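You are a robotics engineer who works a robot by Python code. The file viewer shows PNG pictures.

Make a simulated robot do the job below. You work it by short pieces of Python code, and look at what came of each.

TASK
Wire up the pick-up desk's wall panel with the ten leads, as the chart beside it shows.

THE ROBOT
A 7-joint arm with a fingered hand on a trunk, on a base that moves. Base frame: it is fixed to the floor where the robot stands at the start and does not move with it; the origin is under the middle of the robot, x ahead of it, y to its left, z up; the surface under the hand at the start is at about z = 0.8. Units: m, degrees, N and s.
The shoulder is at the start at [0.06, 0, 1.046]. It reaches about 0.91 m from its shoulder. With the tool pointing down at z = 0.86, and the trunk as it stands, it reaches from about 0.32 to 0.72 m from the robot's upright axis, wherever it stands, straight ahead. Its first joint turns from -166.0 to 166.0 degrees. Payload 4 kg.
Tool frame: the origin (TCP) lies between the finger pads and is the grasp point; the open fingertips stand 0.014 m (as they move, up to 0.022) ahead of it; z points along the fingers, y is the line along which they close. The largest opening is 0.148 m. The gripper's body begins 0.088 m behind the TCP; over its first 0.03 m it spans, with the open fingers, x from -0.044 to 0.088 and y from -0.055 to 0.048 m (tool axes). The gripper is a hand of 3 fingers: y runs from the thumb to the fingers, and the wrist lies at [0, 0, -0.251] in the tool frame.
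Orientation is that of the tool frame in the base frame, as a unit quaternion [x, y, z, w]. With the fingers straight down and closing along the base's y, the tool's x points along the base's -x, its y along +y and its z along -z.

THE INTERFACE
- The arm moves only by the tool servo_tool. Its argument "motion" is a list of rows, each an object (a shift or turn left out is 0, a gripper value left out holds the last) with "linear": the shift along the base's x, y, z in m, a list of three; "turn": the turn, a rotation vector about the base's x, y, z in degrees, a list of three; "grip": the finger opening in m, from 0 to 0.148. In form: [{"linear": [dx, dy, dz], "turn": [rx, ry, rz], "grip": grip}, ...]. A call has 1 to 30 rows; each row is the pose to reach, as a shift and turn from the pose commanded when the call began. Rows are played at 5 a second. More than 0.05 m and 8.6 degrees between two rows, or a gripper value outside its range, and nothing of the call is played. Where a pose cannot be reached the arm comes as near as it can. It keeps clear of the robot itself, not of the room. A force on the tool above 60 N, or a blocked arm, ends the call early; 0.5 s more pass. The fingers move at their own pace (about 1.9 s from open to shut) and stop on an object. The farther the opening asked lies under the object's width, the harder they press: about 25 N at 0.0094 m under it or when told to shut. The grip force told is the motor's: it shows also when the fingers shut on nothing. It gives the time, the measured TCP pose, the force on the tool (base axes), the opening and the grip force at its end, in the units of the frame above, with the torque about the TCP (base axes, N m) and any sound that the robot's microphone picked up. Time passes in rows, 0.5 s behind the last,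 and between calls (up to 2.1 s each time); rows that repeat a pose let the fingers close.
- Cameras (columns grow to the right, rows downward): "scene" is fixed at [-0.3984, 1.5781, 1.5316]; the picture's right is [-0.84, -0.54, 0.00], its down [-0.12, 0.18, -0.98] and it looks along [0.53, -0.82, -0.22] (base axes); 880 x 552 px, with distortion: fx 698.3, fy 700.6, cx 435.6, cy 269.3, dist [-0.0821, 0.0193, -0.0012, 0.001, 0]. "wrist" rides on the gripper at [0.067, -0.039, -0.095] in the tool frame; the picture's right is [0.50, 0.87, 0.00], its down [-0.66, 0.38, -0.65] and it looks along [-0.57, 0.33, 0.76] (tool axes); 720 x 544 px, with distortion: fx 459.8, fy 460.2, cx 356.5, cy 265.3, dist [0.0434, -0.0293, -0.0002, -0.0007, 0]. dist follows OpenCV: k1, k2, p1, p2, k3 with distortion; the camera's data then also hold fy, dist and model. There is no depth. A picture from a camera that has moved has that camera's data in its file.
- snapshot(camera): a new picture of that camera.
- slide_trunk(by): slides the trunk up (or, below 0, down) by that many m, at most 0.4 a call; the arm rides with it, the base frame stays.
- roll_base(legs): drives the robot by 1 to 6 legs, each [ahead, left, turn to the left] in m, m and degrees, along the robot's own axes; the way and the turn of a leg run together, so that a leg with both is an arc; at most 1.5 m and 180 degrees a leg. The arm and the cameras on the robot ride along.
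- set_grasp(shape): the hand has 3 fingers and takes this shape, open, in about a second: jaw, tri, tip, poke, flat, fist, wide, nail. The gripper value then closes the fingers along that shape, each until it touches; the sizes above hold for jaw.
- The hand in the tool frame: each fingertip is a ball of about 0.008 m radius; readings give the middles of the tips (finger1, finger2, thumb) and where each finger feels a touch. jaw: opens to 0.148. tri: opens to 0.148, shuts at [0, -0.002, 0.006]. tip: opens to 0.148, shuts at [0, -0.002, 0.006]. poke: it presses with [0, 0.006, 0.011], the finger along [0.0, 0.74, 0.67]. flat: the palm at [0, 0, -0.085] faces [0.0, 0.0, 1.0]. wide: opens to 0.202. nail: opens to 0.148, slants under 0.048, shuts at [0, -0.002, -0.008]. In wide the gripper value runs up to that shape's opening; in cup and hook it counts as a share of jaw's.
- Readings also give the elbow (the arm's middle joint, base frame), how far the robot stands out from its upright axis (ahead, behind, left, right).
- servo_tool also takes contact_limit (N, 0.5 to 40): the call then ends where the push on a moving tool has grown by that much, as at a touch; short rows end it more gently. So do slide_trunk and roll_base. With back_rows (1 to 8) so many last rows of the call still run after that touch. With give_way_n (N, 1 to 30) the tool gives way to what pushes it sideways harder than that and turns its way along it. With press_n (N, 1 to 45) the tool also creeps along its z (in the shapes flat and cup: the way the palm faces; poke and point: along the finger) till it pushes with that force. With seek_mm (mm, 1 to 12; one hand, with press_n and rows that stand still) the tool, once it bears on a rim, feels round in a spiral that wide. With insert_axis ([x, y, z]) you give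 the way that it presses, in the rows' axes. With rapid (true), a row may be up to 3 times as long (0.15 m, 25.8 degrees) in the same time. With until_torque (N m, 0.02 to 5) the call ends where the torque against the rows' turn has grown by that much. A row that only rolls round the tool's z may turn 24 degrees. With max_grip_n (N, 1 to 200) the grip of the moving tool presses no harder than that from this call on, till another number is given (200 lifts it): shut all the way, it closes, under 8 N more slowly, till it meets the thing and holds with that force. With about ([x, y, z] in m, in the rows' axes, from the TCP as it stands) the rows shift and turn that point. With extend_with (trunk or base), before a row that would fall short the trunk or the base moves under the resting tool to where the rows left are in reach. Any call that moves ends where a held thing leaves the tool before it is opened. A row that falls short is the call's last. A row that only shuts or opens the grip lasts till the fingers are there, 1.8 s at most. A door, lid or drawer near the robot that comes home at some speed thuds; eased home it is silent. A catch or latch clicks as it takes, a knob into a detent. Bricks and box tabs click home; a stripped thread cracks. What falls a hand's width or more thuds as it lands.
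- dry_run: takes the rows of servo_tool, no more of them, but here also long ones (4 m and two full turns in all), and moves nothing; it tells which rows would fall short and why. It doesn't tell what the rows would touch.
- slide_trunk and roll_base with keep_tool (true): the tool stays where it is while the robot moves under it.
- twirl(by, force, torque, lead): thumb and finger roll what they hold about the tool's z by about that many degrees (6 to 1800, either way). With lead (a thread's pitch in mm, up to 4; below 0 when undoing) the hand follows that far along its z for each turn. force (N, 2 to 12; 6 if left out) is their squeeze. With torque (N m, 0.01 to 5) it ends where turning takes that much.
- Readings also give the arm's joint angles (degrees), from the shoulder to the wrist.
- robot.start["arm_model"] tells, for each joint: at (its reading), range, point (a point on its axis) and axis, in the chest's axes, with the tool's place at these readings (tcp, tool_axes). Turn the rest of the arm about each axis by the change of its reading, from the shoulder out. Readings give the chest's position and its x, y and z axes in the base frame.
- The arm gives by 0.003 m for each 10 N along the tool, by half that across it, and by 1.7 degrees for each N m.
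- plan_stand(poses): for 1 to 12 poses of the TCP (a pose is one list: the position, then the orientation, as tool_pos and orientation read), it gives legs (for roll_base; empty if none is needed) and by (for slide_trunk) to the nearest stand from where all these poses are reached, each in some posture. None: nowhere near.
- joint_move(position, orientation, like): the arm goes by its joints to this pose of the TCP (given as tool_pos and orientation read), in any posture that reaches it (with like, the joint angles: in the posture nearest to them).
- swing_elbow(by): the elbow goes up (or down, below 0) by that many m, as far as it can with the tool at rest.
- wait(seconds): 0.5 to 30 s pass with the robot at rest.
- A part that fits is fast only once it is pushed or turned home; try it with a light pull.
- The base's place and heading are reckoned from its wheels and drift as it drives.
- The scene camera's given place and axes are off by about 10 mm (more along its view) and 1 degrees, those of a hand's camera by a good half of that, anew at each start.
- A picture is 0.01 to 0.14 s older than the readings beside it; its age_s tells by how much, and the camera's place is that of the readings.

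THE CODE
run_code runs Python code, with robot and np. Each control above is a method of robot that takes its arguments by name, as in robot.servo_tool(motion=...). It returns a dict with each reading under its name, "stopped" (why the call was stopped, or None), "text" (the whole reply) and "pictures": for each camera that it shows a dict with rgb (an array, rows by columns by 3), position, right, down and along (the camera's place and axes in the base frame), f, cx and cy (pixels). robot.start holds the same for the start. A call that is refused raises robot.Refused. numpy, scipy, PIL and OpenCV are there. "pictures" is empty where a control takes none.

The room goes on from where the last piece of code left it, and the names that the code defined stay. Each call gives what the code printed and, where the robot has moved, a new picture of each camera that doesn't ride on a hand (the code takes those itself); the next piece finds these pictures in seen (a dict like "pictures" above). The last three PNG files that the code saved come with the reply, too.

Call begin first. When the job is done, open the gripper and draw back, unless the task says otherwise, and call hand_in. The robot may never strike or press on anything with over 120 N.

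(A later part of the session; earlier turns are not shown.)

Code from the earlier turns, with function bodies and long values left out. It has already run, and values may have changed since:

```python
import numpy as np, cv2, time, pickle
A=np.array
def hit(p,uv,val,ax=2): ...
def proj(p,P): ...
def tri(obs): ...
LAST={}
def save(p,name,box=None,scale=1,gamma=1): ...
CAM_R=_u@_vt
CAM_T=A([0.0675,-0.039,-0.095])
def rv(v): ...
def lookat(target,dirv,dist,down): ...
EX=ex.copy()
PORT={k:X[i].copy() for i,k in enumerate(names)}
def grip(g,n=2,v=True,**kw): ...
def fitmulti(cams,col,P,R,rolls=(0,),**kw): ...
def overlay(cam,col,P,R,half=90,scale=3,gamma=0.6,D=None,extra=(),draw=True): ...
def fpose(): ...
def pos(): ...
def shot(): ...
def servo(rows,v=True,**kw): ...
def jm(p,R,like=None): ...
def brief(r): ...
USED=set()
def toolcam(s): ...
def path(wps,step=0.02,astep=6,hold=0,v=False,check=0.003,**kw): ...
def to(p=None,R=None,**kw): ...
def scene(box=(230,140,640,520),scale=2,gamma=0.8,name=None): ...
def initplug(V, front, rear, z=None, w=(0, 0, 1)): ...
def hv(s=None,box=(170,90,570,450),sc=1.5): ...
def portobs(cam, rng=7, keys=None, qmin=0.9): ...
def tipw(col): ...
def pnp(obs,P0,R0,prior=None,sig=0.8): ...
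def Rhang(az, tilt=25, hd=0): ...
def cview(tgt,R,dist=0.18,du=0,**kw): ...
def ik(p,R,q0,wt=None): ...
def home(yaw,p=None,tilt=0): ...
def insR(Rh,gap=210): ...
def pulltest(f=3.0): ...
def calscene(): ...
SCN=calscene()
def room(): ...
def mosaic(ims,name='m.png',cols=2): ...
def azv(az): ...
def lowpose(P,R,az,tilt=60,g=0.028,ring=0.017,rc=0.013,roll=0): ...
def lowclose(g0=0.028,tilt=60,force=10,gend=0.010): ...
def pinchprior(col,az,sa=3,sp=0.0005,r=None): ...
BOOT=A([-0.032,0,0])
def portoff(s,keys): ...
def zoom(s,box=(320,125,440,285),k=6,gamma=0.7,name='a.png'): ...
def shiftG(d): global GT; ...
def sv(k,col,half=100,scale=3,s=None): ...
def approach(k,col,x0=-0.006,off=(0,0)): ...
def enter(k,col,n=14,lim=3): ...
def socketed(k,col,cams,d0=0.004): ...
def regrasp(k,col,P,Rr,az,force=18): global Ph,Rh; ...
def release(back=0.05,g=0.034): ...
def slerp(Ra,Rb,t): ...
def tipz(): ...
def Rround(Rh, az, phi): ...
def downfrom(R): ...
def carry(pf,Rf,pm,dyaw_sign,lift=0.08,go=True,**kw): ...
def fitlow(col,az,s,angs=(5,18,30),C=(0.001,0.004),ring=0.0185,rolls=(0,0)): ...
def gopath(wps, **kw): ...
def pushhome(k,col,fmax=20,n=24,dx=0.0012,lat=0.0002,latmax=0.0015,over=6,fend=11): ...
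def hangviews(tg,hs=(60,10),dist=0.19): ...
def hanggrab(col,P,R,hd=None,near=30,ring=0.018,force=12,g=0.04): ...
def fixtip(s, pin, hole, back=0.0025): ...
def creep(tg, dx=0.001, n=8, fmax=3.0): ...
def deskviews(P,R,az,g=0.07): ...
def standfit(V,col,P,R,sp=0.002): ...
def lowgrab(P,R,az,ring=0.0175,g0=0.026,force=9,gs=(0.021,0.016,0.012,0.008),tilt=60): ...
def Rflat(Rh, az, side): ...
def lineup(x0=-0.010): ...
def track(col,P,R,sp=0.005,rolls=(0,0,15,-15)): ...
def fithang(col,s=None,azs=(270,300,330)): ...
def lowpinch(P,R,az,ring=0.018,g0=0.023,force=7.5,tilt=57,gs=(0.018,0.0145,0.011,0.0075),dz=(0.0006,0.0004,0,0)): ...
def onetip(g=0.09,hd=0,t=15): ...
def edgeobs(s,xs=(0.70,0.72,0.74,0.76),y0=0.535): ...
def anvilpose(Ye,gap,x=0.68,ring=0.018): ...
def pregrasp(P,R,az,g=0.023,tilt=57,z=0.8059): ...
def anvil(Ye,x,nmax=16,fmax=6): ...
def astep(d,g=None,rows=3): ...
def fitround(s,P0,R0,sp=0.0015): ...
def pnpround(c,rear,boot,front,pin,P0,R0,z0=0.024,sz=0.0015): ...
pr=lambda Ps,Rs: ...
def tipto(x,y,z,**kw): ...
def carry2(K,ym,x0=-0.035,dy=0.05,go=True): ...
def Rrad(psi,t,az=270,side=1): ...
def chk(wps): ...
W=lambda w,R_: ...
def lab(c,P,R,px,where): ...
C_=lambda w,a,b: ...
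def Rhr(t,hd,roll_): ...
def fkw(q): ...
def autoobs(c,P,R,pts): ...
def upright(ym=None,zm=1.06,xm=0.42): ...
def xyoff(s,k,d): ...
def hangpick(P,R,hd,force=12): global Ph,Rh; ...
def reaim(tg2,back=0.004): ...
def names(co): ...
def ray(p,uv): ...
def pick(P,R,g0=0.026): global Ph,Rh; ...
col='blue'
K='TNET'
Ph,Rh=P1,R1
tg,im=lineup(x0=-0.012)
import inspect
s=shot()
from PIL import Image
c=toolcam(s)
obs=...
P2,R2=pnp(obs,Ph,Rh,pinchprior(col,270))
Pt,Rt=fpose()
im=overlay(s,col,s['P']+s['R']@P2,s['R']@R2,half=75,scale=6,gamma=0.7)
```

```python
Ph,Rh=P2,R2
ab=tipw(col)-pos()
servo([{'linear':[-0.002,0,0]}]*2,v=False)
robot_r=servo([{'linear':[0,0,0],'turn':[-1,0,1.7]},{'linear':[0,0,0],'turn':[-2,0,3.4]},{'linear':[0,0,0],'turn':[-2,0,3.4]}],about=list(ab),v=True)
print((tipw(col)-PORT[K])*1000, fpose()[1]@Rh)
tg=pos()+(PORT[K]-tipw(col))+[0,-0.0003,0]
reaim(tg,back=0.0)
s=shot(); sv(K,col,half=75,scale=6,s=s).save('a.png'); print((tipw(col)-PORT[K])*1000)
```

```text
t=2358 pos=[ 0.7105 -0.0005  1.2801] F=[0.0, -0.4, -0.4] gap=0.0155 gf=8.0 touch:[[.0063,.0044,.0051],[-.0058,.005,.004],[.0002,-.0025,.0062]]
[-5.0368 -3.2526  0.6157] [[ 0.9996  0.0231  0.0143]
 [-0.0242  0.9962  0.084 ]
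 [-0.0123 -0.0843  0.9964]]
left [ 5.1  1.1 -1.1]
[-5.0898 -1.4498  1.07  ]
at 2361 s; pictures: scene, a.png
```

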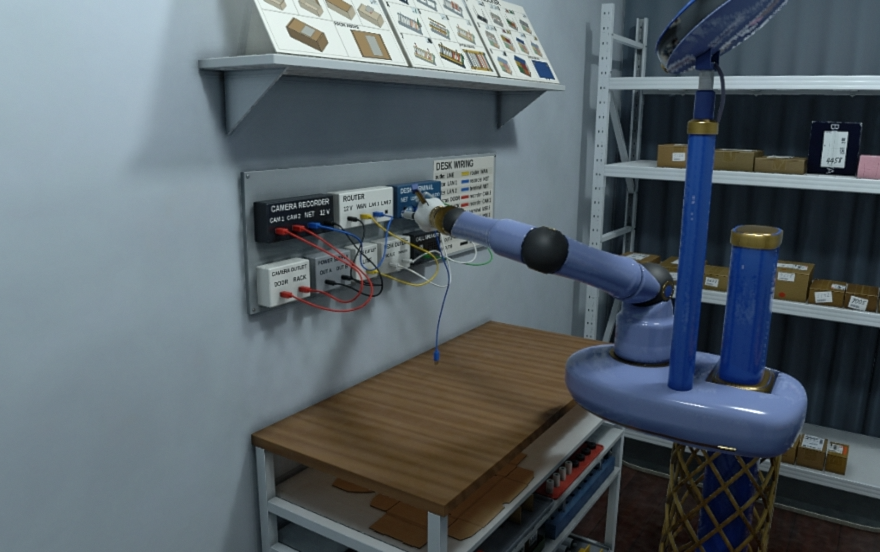

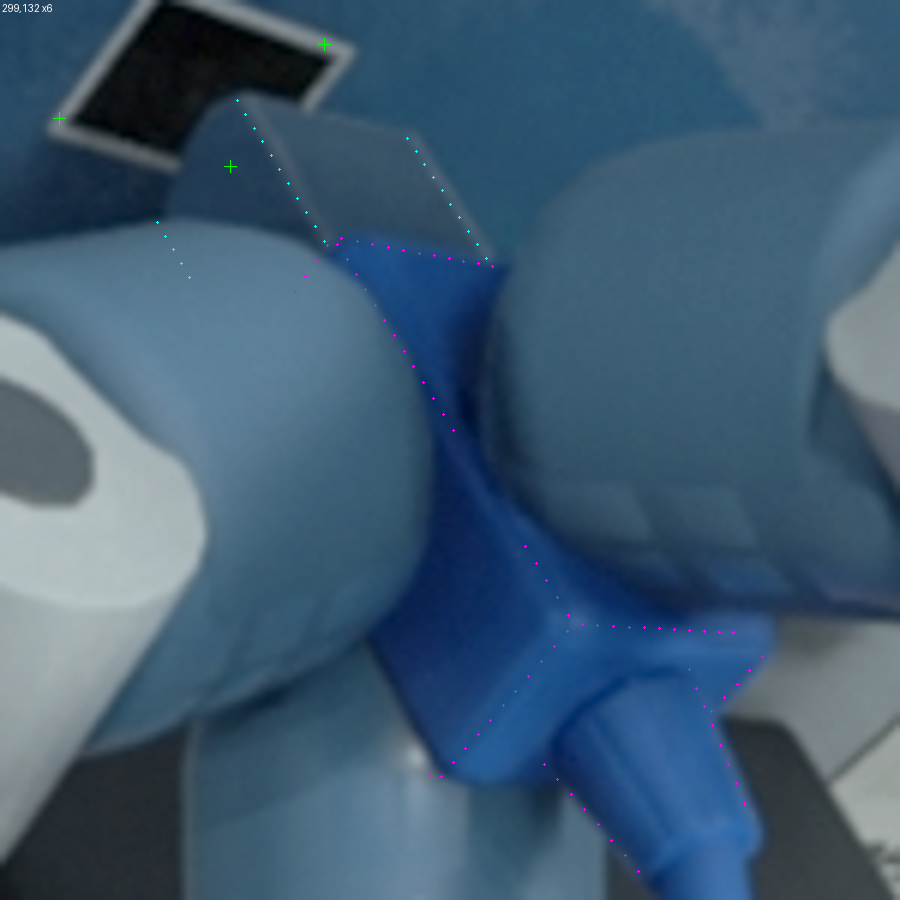

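```python
ab=tipw(col)-pos()
servo([{'linear':[0,0,0],'turn':[2,0,0]},{'linear':[0,0,0],'turn':[3.8,0,0]},{'linear':[0,0,0],'turn':[3.8,0,0]}],about=list(ab),v=True)
print((tipw(col)-PORT[K])*1000, fpose()[1]@Rh)
tg=pos()+(PORT[K]-tipw(col))
reaim(tg,back=-0.002)
s=shot(); sv(K,col,half=75,scale=6,s=s).save('a.png'); print((tipw(col)-PORT[K])*1000, LAST['joints'] if 'joints' in LAST else LAST.keys())
```

```text
t=2363 pos=[0.7102 0.0017 1.2813] F=[-0.9, 0.5, 0.0] gap=0.0156 gf=8.1 touch:[[.006,.0053,.0055],[-.0056,.0048,.0034],[-.0001,-.0027,.0065]]
[-5.3539 -0.9488  1.1184] [[ 0.9997  0.0215  0.0139]
 [-0.0218  0.9996  0.0167]
 [-0.0135 -0.017   0.9998]]
left [ 2.9 -0.1 -0.2]
[-2.9651 -0.0159  0.1899] dict_keys(['stopped', 'text', 'time', 'tool_pos', 'orientation', 'contact_force', 'torque', 'finger_gap', 'gripper_force', 'shape', 'fingertips', 'touch', 'joint angles', 'elbow', "joints allow a turn about the tool's z of", 'trunk travel left (down, up)', 'robot x, y, heading', 'stands out', 'chest position', 'chest axes', 'pictures'])
at 2366 s; pictures: scene, a.png
```

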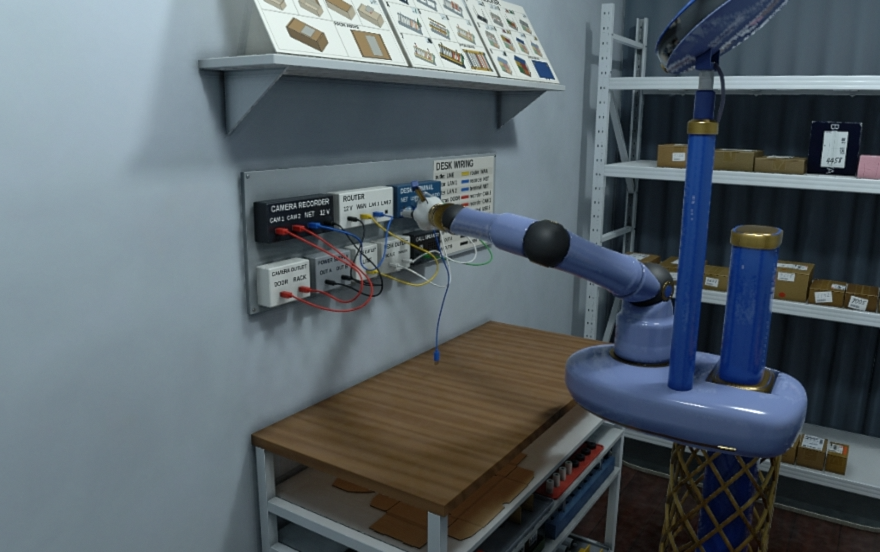

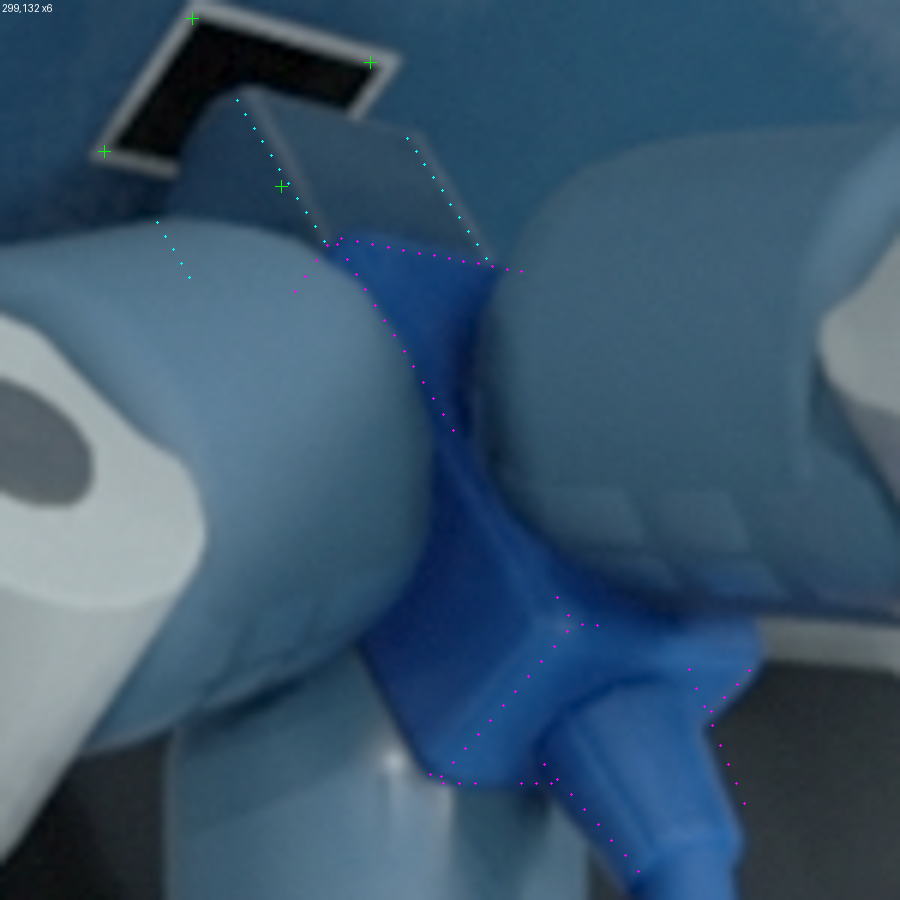

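```python
tg=pos()+(PORT[K]-tipw(col))+[0,0,-0.0003]
creep(tg,n=10,fmax=4)
s=shot(); sv(K,col,half=75,scale=6,s=s).save('a.png'); print((tipw(col)-PORT[K])*1000)
```

```text
-1.7,-1.3,0.2:0.1 | -0.9,0.5,-0.1:0.1 | 0.9,0.1,0.1:-0.1 | 0.8,-0.5,-0.2:-0.2 | 2.6,0.7,1.0:-0.1 | 2.5,0.7,0.8:-0.1 | 3.9,0.2,-1.1:1.8 | 4.5,-0.6,-0.5:2.2 | 5.0,0.3,-0.2:3.3 | 5.3,1.0,-0.8:4.3
[ 5.29    1.0839 -1.0636]
at 2374 s; pictures: scene, a.png
```

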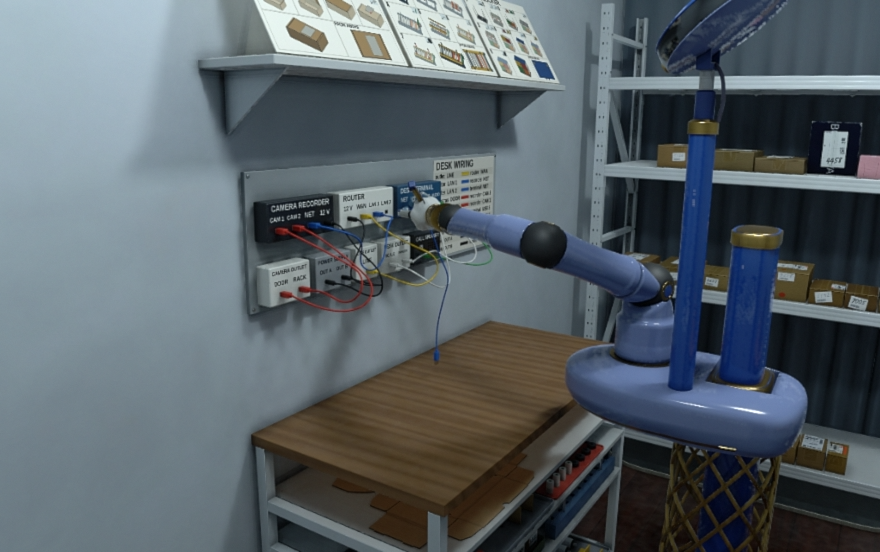

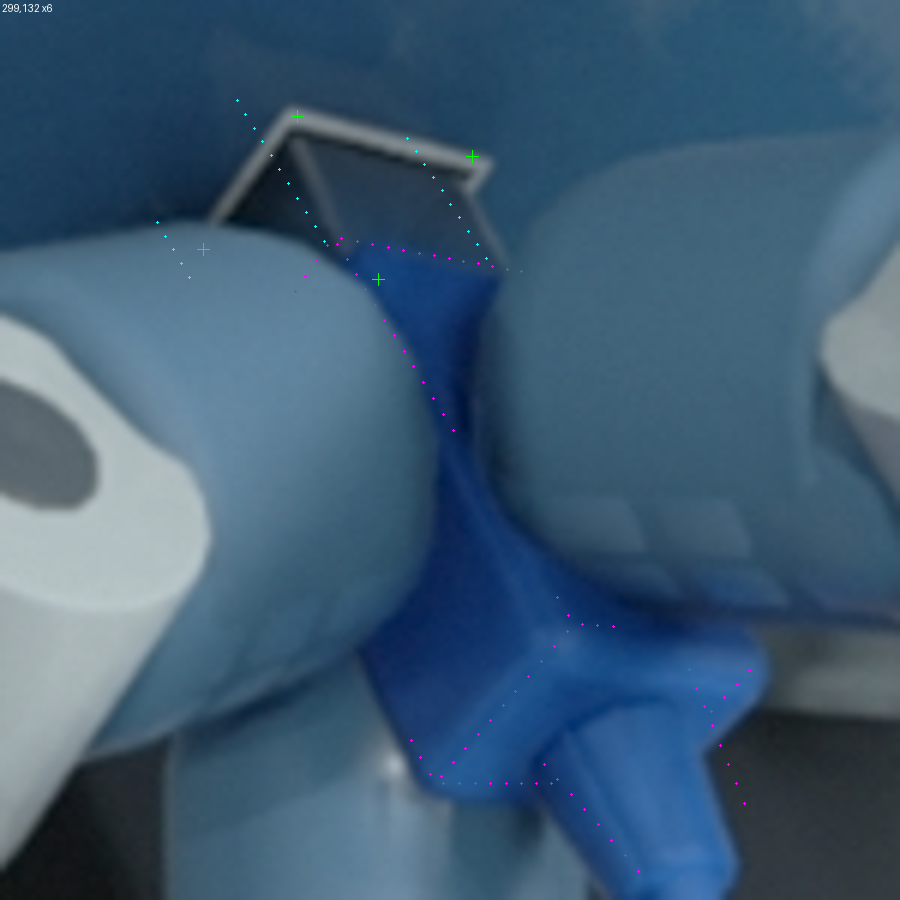

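```python
grip(0,n=2,max_grip_n=15)
ok=pushhome(K,col,fmax=19,n=22,over=8,fend=13); print(ok)
s=shot(); sv(K,col,half=75,scale=6,s=s).save('a.png')
```

```text
t=2374 pos=[0.7211 0.0031 1.2792] F=[-3.55, 0.29, -0.26] gap=0.0165 gf=14.6 touch:[[.0061,.0042,.0035],[-.0056,.0044,.0026],[-.0003,-.0025,.0043]]
6.3:5(0.9,-0.2) | 8.2:3(-0.1,1.0) | 9.2:5(0.0,0.4) | 9.7:6(0.5,1.3) | 9.7:7(0.9,0.8) | 10.2:8(1.6,0.6) | 10.7:10(2.2,-0.1) | 11.1:11(1.3,-0.4) | 11.8:12(2.3,-0.8) | 12.2:14(2.3,-0.7) | 15.7:12(0.6,0.2) heard: snap | 16.0:11(0.6,-0.4) | 17.1:13(1.3,0.1) | 16.8:15(0.9,-0.9)
t=2385 pos=[0.7324 0.0044 1.2797] F=[-15.37, 0.9, -0.91] gap=0.0157 gf=14.8 touch:[[.0056,.007,.004],[-.0063,.0073,.0033],[.0002,-.0001,.0041]]
True
at 2385 s; pictures: scene, a.png
```

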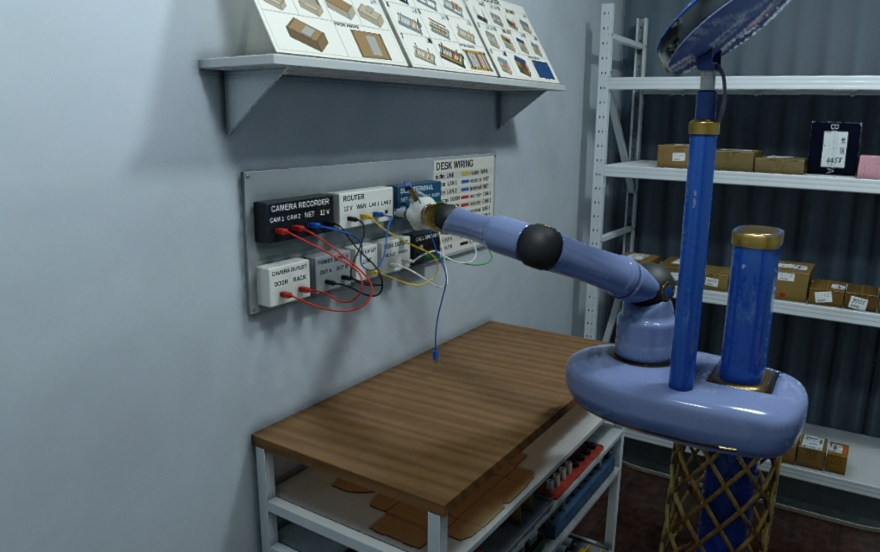

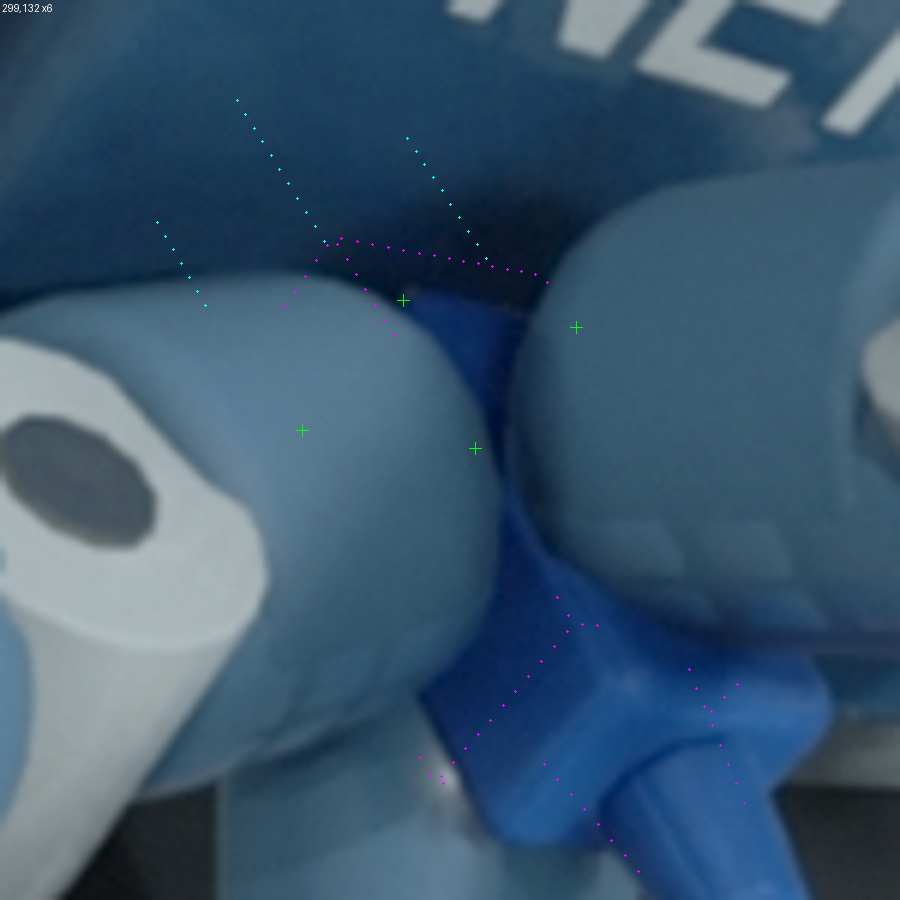

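```python
pulltest(2.0); r=release(back=0.02,g=0.04); USED.add(K)
s=shot(); save(s,'a.png'); scene(name='b.png')
```

```text
pull -0.6:-12.6 | -1.2:-7.7 | -1.1:-2.4 | -1.6:-0.2 | -1.8:1.7 | -2.4:2.7
t=2393 pos=[0.7098 0.0041 1.2785] F=[0.2, 0.3, 0.3] gap=0.0416 gf=0.2
at 2393 s; pictures: scene, a.png, b.png
```

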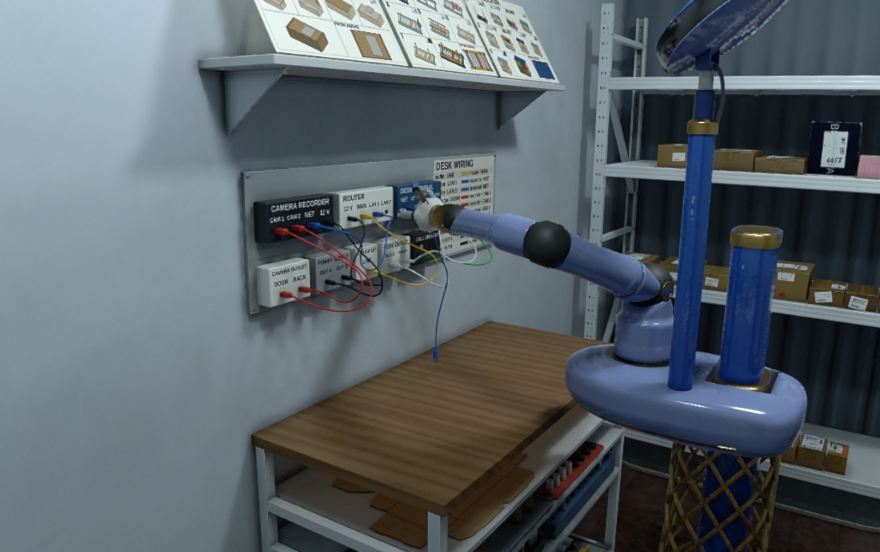

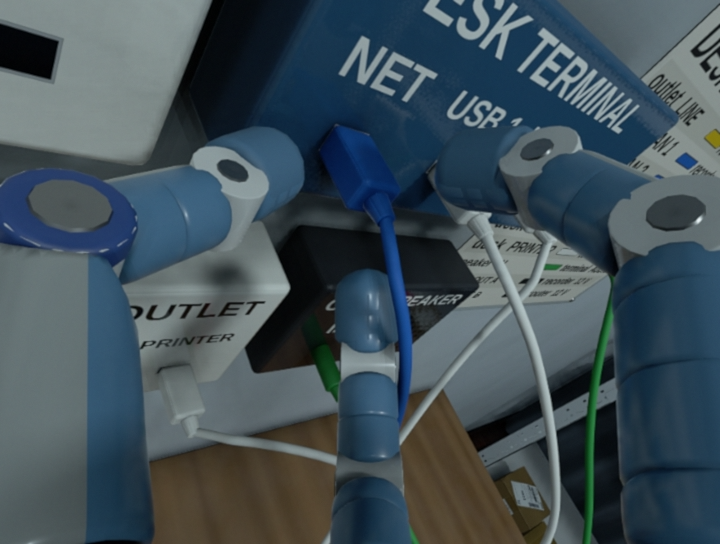

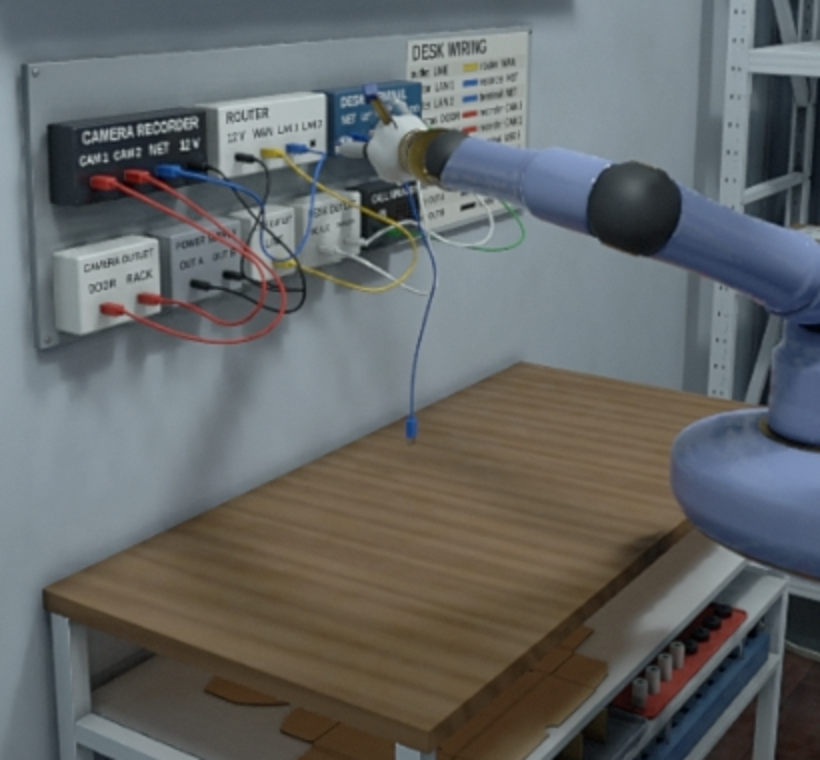

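```python
r=to(pos()+[-0.035,0.02,0.0],contact_limit=2.5,check=None,v=True)
r=to(pos()+[-0.04,0.012,0.01],contact_limit=2.5,check=None,v=True)
s=shot(); save(s,'a.png'); print(LAST['joint angles'])
```

```text
t=2395 pos=[0.6737 0.0242 1.2803] F=[-0.4, -0.2, -0.5] gap=0.0419 gf=0.1
t=2397 pos=[0.6342 0.036  1.2901] F=[0.6, 0.0, -0.1] gap=0.0419 gf=0.0
[95.3, -68.2, 80.2, 113.3, 20.3, 1.9, 132.8]
at 2397 s; pictures: scene, a.png
```

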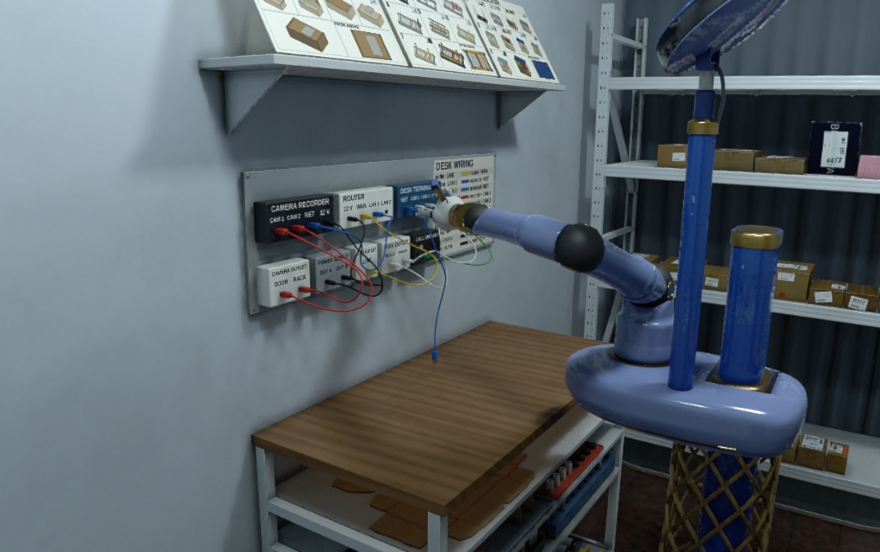

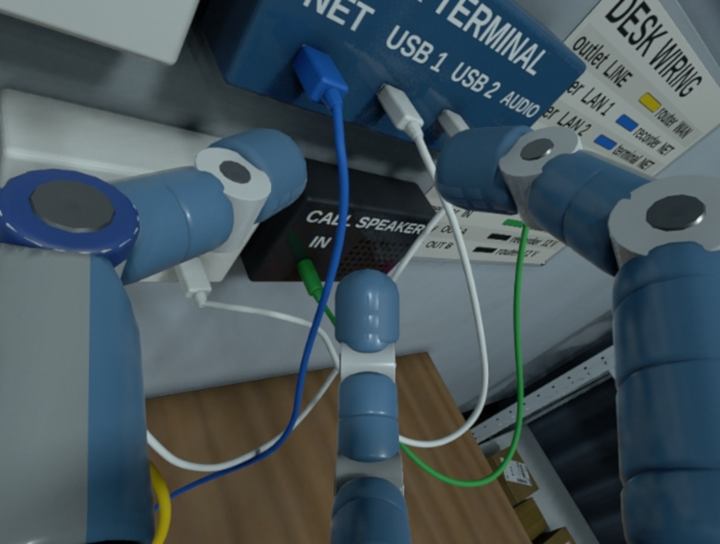

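```python
p,R=fpose(); print(p,R[:,2],p-0.251*R[:,2])
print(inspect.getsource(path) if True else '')
```

```text
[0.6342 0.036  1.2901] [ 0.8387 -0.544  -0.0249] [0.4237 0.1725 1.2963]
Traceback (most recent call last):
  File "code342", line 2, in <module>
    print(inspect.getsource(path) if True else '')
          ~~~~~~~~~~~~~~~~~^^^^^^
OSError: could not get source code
at 2397 s; pictures: none, as the robot has not moved
```

```python
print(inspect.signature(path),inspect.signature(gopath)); print(W([0.5,0,1.2],Rrad(-30,60)))
wps=[(A([0.60,0.04,1.31]),Rrad(-30,75)),(A([0.54,0.04,1.28]),Rrad(-20,55)),(A([0.47,0.04,1.20]),Rrad(-10,35))]
chk(wps); print(np.degrees(np.arccos((np.trace(Rrad(-33,90).T@R)-1)/2)))
```

```text
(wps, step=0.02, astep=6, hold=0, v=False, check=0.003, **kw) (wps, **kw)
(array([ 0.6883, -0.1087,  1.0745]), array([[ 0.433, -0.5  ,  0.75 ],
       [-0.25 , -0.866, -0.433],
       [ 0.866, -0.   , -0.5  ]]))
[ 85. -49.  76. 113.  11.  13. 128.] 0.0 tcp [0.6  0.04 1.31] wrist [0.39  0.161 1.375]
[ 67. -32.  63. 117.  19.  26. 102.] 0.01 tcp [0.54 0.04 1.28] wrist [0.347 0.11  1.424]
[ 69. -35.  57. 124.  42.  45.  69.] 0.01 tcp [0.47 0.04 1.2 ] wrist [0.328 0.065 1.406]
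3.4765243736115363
at 2397 s; pictures: none, as the robot has not moved
```

```python
r=path(wps,step=0.015,astep=5,contact_limit=3,check=None,v=True); print(LAST['joint angles'],LAST['stopped'])
if not LAST['stopped']:
    r=home(0,p=[0.42,0.03,1.05]); print(brief(LAST),LAST['joint angles'])
scene(box=(330,150,560,400),scale=4,name='b.png')
```

```text
t=2407 pos=[0.4703 0.0394 1.1987] F=[0.0, 0.3, 0.4] gap=0.0419 gf=0.0
[32.4, -17.3, 36.9, 124.3, 2.8, 35.5, 103.5] None
t=2410 pos=[0.4203 0.0292 1.0491] F=[0.1, 0.1, 0.3] gap=0.0419 gf=0.1 [-2.3, 8.8, 2.4, 120.8, -0.7, 50.5, -86.3]
t=2410 pos=[0.4203 0.0292 1.0491] F=[0.1, 0.1, 0.3] gap=0.0419 gf=0.1 [-2.3, 8.8, 2.4, 120.8, -0.7, 50.5, -86.3]
at 2410 s; pictures: scene, b.png
```

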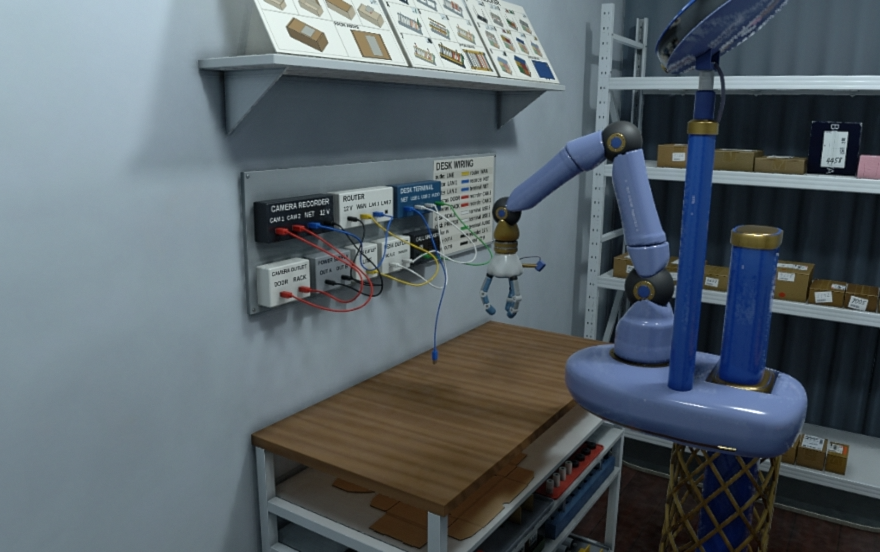

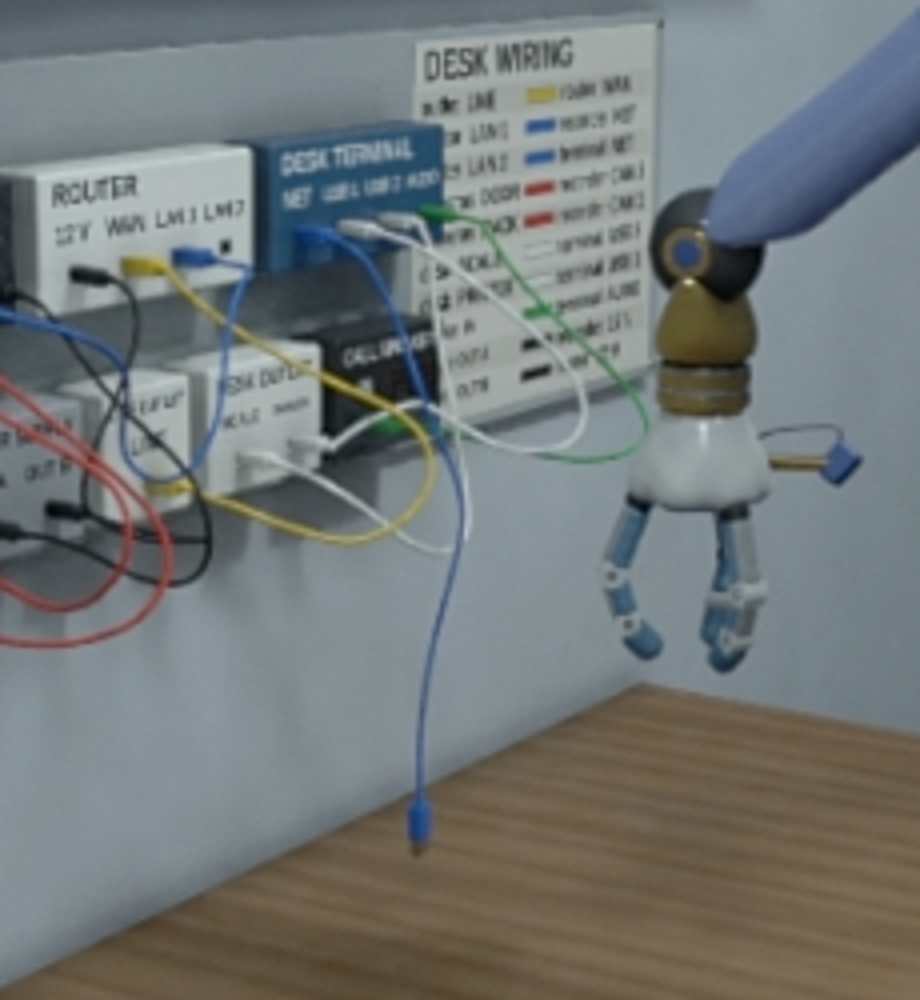

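```python
px=(434.8,355.5)
for z in (0.84,0.858,0.88): print(hit(SCN,px,z))
tg=hit(SCN,px,0.858)
for h in (-55,-5):
    R_=Rhang(30,38,h); p_=A(tg)-R_@(CAM_T+EX[:3]/1000+CAM_R[:,2]*0.215); chk([(p_,R_)])
```

```text
[ 0.6903 -0.081   0.84  ]
[ 0.6623 -0.0384  0.858 ]
[0.628  0.0138 0.88  ]
[-14.  46.   1. 108. -77.  37.  17.] 0.01 tcp [ 0.577 -0.015  0.886] wrist [0.488 0.112 1.084]
[  14.   41.    3.  121.  -10.  -20. -118.] 0.0 tcp [ 0.589 -0.088  0.886] wrist [ 0.435 -0.075  1.084]
at 2410 s; pictures: none, as the robot has not moved
```

```python
tg=hit(SCN,px,0.875)
R_=Rhang(30,40,-5); p_=A(tg)-R_@(CAM_T+EX[:3]/1000+CAM_R[:,2]*0.29); chk([(p_,R_)])
s0=cview(tg,R_,0.29,grip=0.09,contact_limit=3,check=None); save(s0,'a.png'); print(LAST['joint angles'])
```

```text
[  17.   28.    3.  140.  -13.  -28. -118.] 0.0 tcp [ 0.503 -0.086  0.929] wrist [ 0.342 -0.072  1.121]
[10.1, 28.1, -5.5, 140.1, -19.5, -29.1, -109.4]
at 2418 s; pictures: scene, a.png
```

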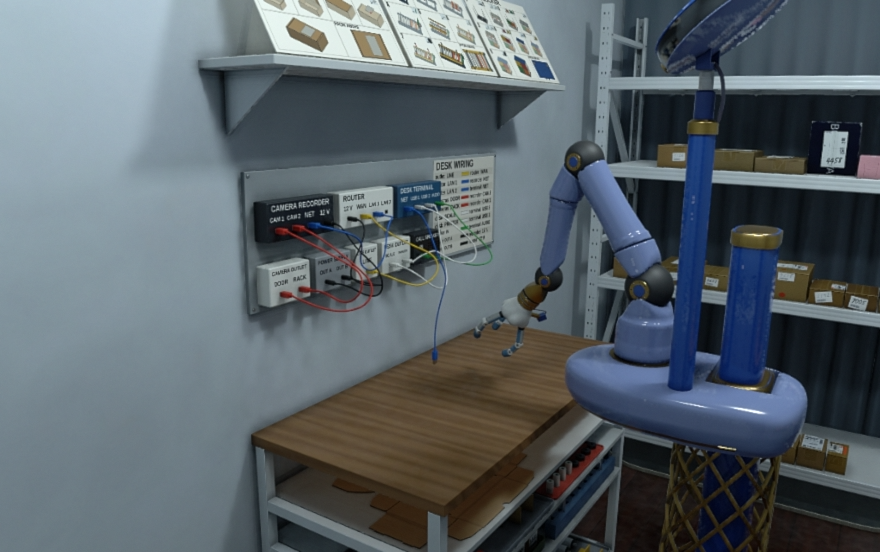

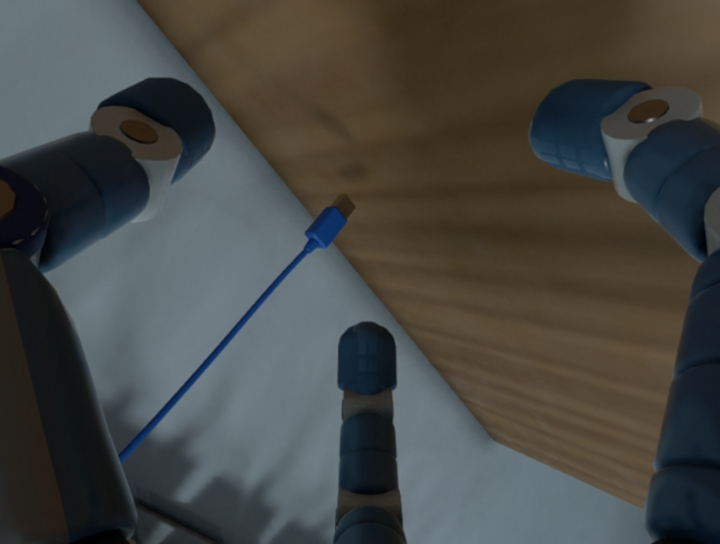

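```python
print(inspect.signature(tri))
try:
    t0=tri([SCN,s0],[px,(327,226)])
except Exception as e:
    print(e); t0=tri([(SCN,px),(s0,(327,226))])
print(t0)
```

```text
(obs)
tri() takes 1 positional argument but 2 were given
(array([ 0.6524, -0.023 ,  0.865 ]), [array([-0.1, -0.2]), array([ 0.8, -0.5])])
at 2418 s; pictures: none, as the robot has not moved
```

```python
tg=t0[0]
V=[]
for h in (-5,-55):
    V.append(cview(tg,Rhang(30,38,h),0.215,grip=0.09,contact_limit=3,check=None)); print(LAST['joint angles'],LAST['stopped'])
ims=[]
for v in V:
    u=proj(v,tg); b=(int(u[0])-70,int(u[1])-70,int(u[0])+70,int(u[1])+70); print(b)
    ims.append(Image.fromarray(v['rgb']).crop(b).resize((560,560),Image.BICUBIC).point(lambda x:255*(x/255)**0.7))
mosaic(ims,'m.png')
```

```text
[4.8, 39.4, -5.1, 123.5, -15.1, -21.6, -107.8] None
[-62.8, 68.8, -62.1, 109.7, 50.7, 23.1, -82.9] None
(286, 195, 426, 335)
(285, 193, 425, 333)
at 2426 s; pictures: scene, m.png
```

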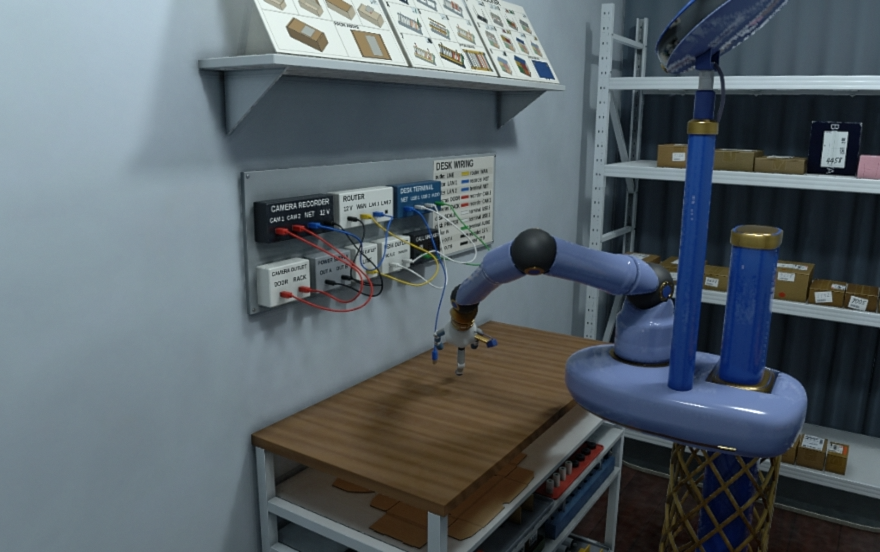

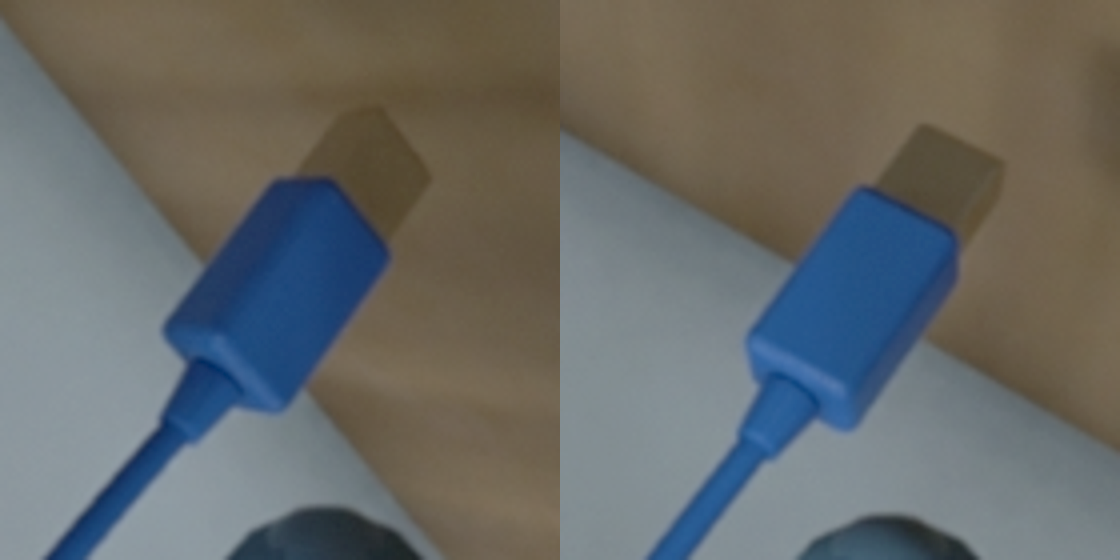

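```python
col='blue'
r0=initplug(V,[(369.7,248.7),(372.5,251)],[(341.5,287.5),(346.2,289.2)],w=(1,0,0)); print(r0)
out=fitmulti(V,col,r0[0],r0[1],rolls=(0,30,60,90,120,150)); print(out)
P,R=out[0],out[1]
print('wide heading',np.degrees(np.arctan2(R[1,1],R[0,1])),'normal heading',np.degrees(np.arctan2(R[1,2],R[0,2])))
mosaic([overlay(v,col,P,R,half=70,scale=4) for v in V],'m.png')
```

```text
(array([ 0.6549, -0.0207,  0.8531]), array([[-0.0217,  0.9998, -0.    ],
       [-0.0129, -0.0003, -0.9999],
       [-0.9997, -0.0217,  0.0129]]))
(array([ 0.6539, -0.0213,  0.8539]), array([[-0.0262, -0.4015, -0.9155],
       [-0.0123, -0.9156,  0.4019],
       [-0.9996,  0.0218,  0.019 ]]), 292.2797591748598, 510)
wide heading -113.67714140771781 normal heading 156.2991379255146
at 2426 s; pictures: m.png
```

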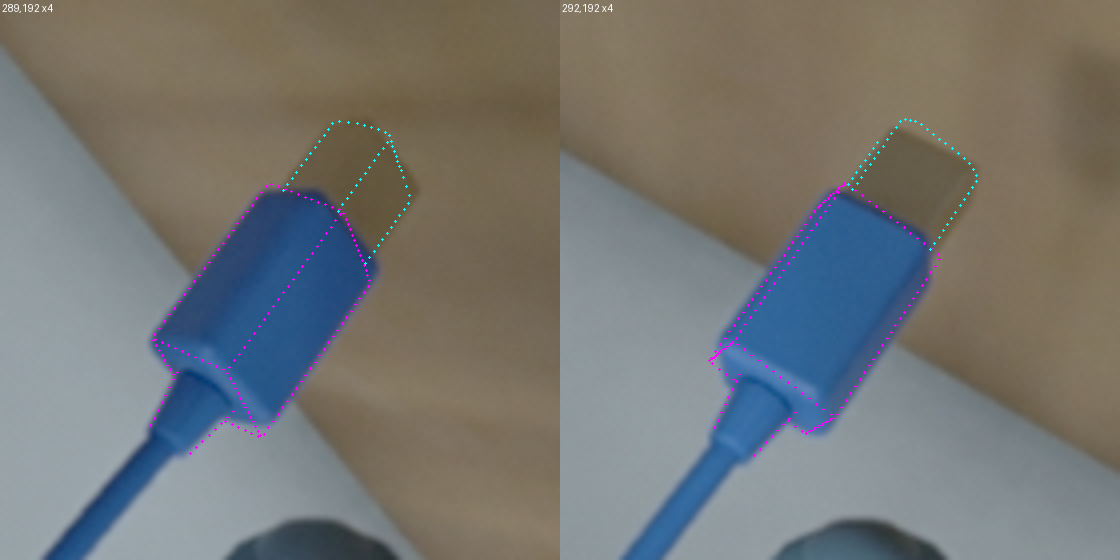

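```python
def u0(x,y): return A((286+x/4,195+y/4))
def u1(x,y): return A((285+(x-560)/4,193+y/4))
pts0=[('rear',u0(213,335)),('rear',u0(165,330)),('rear',u0(280,410)),('front',u0(328,179)),('front',u0(276,181)),('front',u0(389,256))]
pts1=[('rear',u1(848,392)),('rear',u1(749,342)),('rear',u1(852,428)),('front',u1(863,187)),('front',u1(954,233)),('front',u1(959,273))]
best=[]
for ro in range(0,180,15):
    R_=R@rv([ro,0,0]); obs=autoobs(V[0],P,R_,pts0)+autoobs(V[1],P,R_,pts1)
    import io,contextlib
    with contextlib.redirect_stdout(io.StringIO()): P_,R_2=pnp(obs,P,R_)
    e=np.sqrt(np.mean([np.sum((proj(c_,P_+R_2@X)-uv)**2) for c_,X,uv in obs])); best.append((e,ro,P_,R_2))
best.sort(key=lambda b:b[0]); print([(round(b[0],1),b[1]) for b in best])
P,R=best[0][2:]; print(P,R); print('wide heading',np.degrees(np.arctan2(R[1,1],R[0,1])),'normal heading',np.degrees(np.arctan2(R[1,2],R[0,2])))
mosaic([overlay(v,col,P,R,half=70,scale=4) for v in V],'m.png')
```

```text
[(np.float64(1.5), 150), (np.float64(1.5), 165), (np.float64(1.5), 135), (np.float64(2.4), 60), (np.float64(2.4), 75), (np.float64(2.9), 0), (np.float64(3.7), 45), (np.float64(5.4), 120), (np.float64(5.5), 15), (np.float64(5.6), 105), (np.float64(5.9), 30), (np.float64(6.3), 90)]
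[ 0.6543 -0.0208  0.8534] [[-0.0414 -0.0227  0.9989]
 [-0.0063  0.9997  0.0225]
 [-0.9991 -0.0053 -0.0415]]
wide heading 91.30190702241683 normal heading 1.2891790050605874
at 2426 s; pictures: m.png
```

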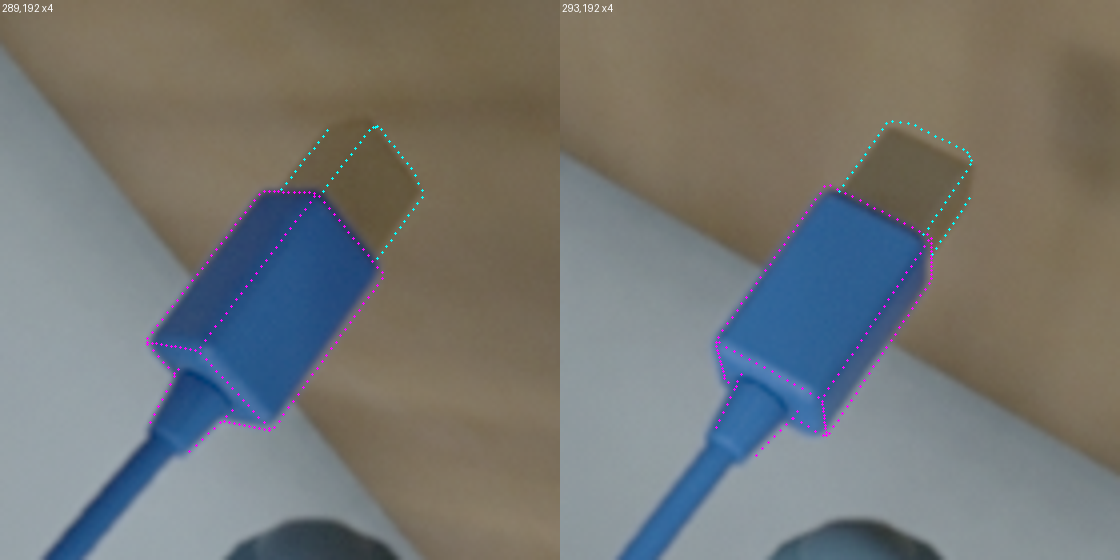

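```python
R_=Rhang(30,65,-25); p_=A([0.50,0.0,0.93]); chk([(p_,R_)])
r=to(p_,R_,contact_limit=3,check=None,v=True,hold=2); s1=shot(); print(LAST['joint angles'],LAST['elbow'])
save(s1,'a.png',gamma=0.7); save(s,'b.png',gamma=0.7)
```

```text
[-83.  80. -58. 144.  14. -35. -42.] 0.0 tcp [0.5  0.   0.93] wrist [0.294 0.096 1.036]
t=2430 pos=[ 0.5002 -0.0009  0.9304] F=[0.14, -0.1, 0.15] gap=0.0894 gf=0.0
[-62.8, 57.5, -40.1, 143.9, 36.4, -48.2, -82.0] [0.2298, 0.229, 1.3111]
at 2430 s; pictures: scene, a.png, b.png
```

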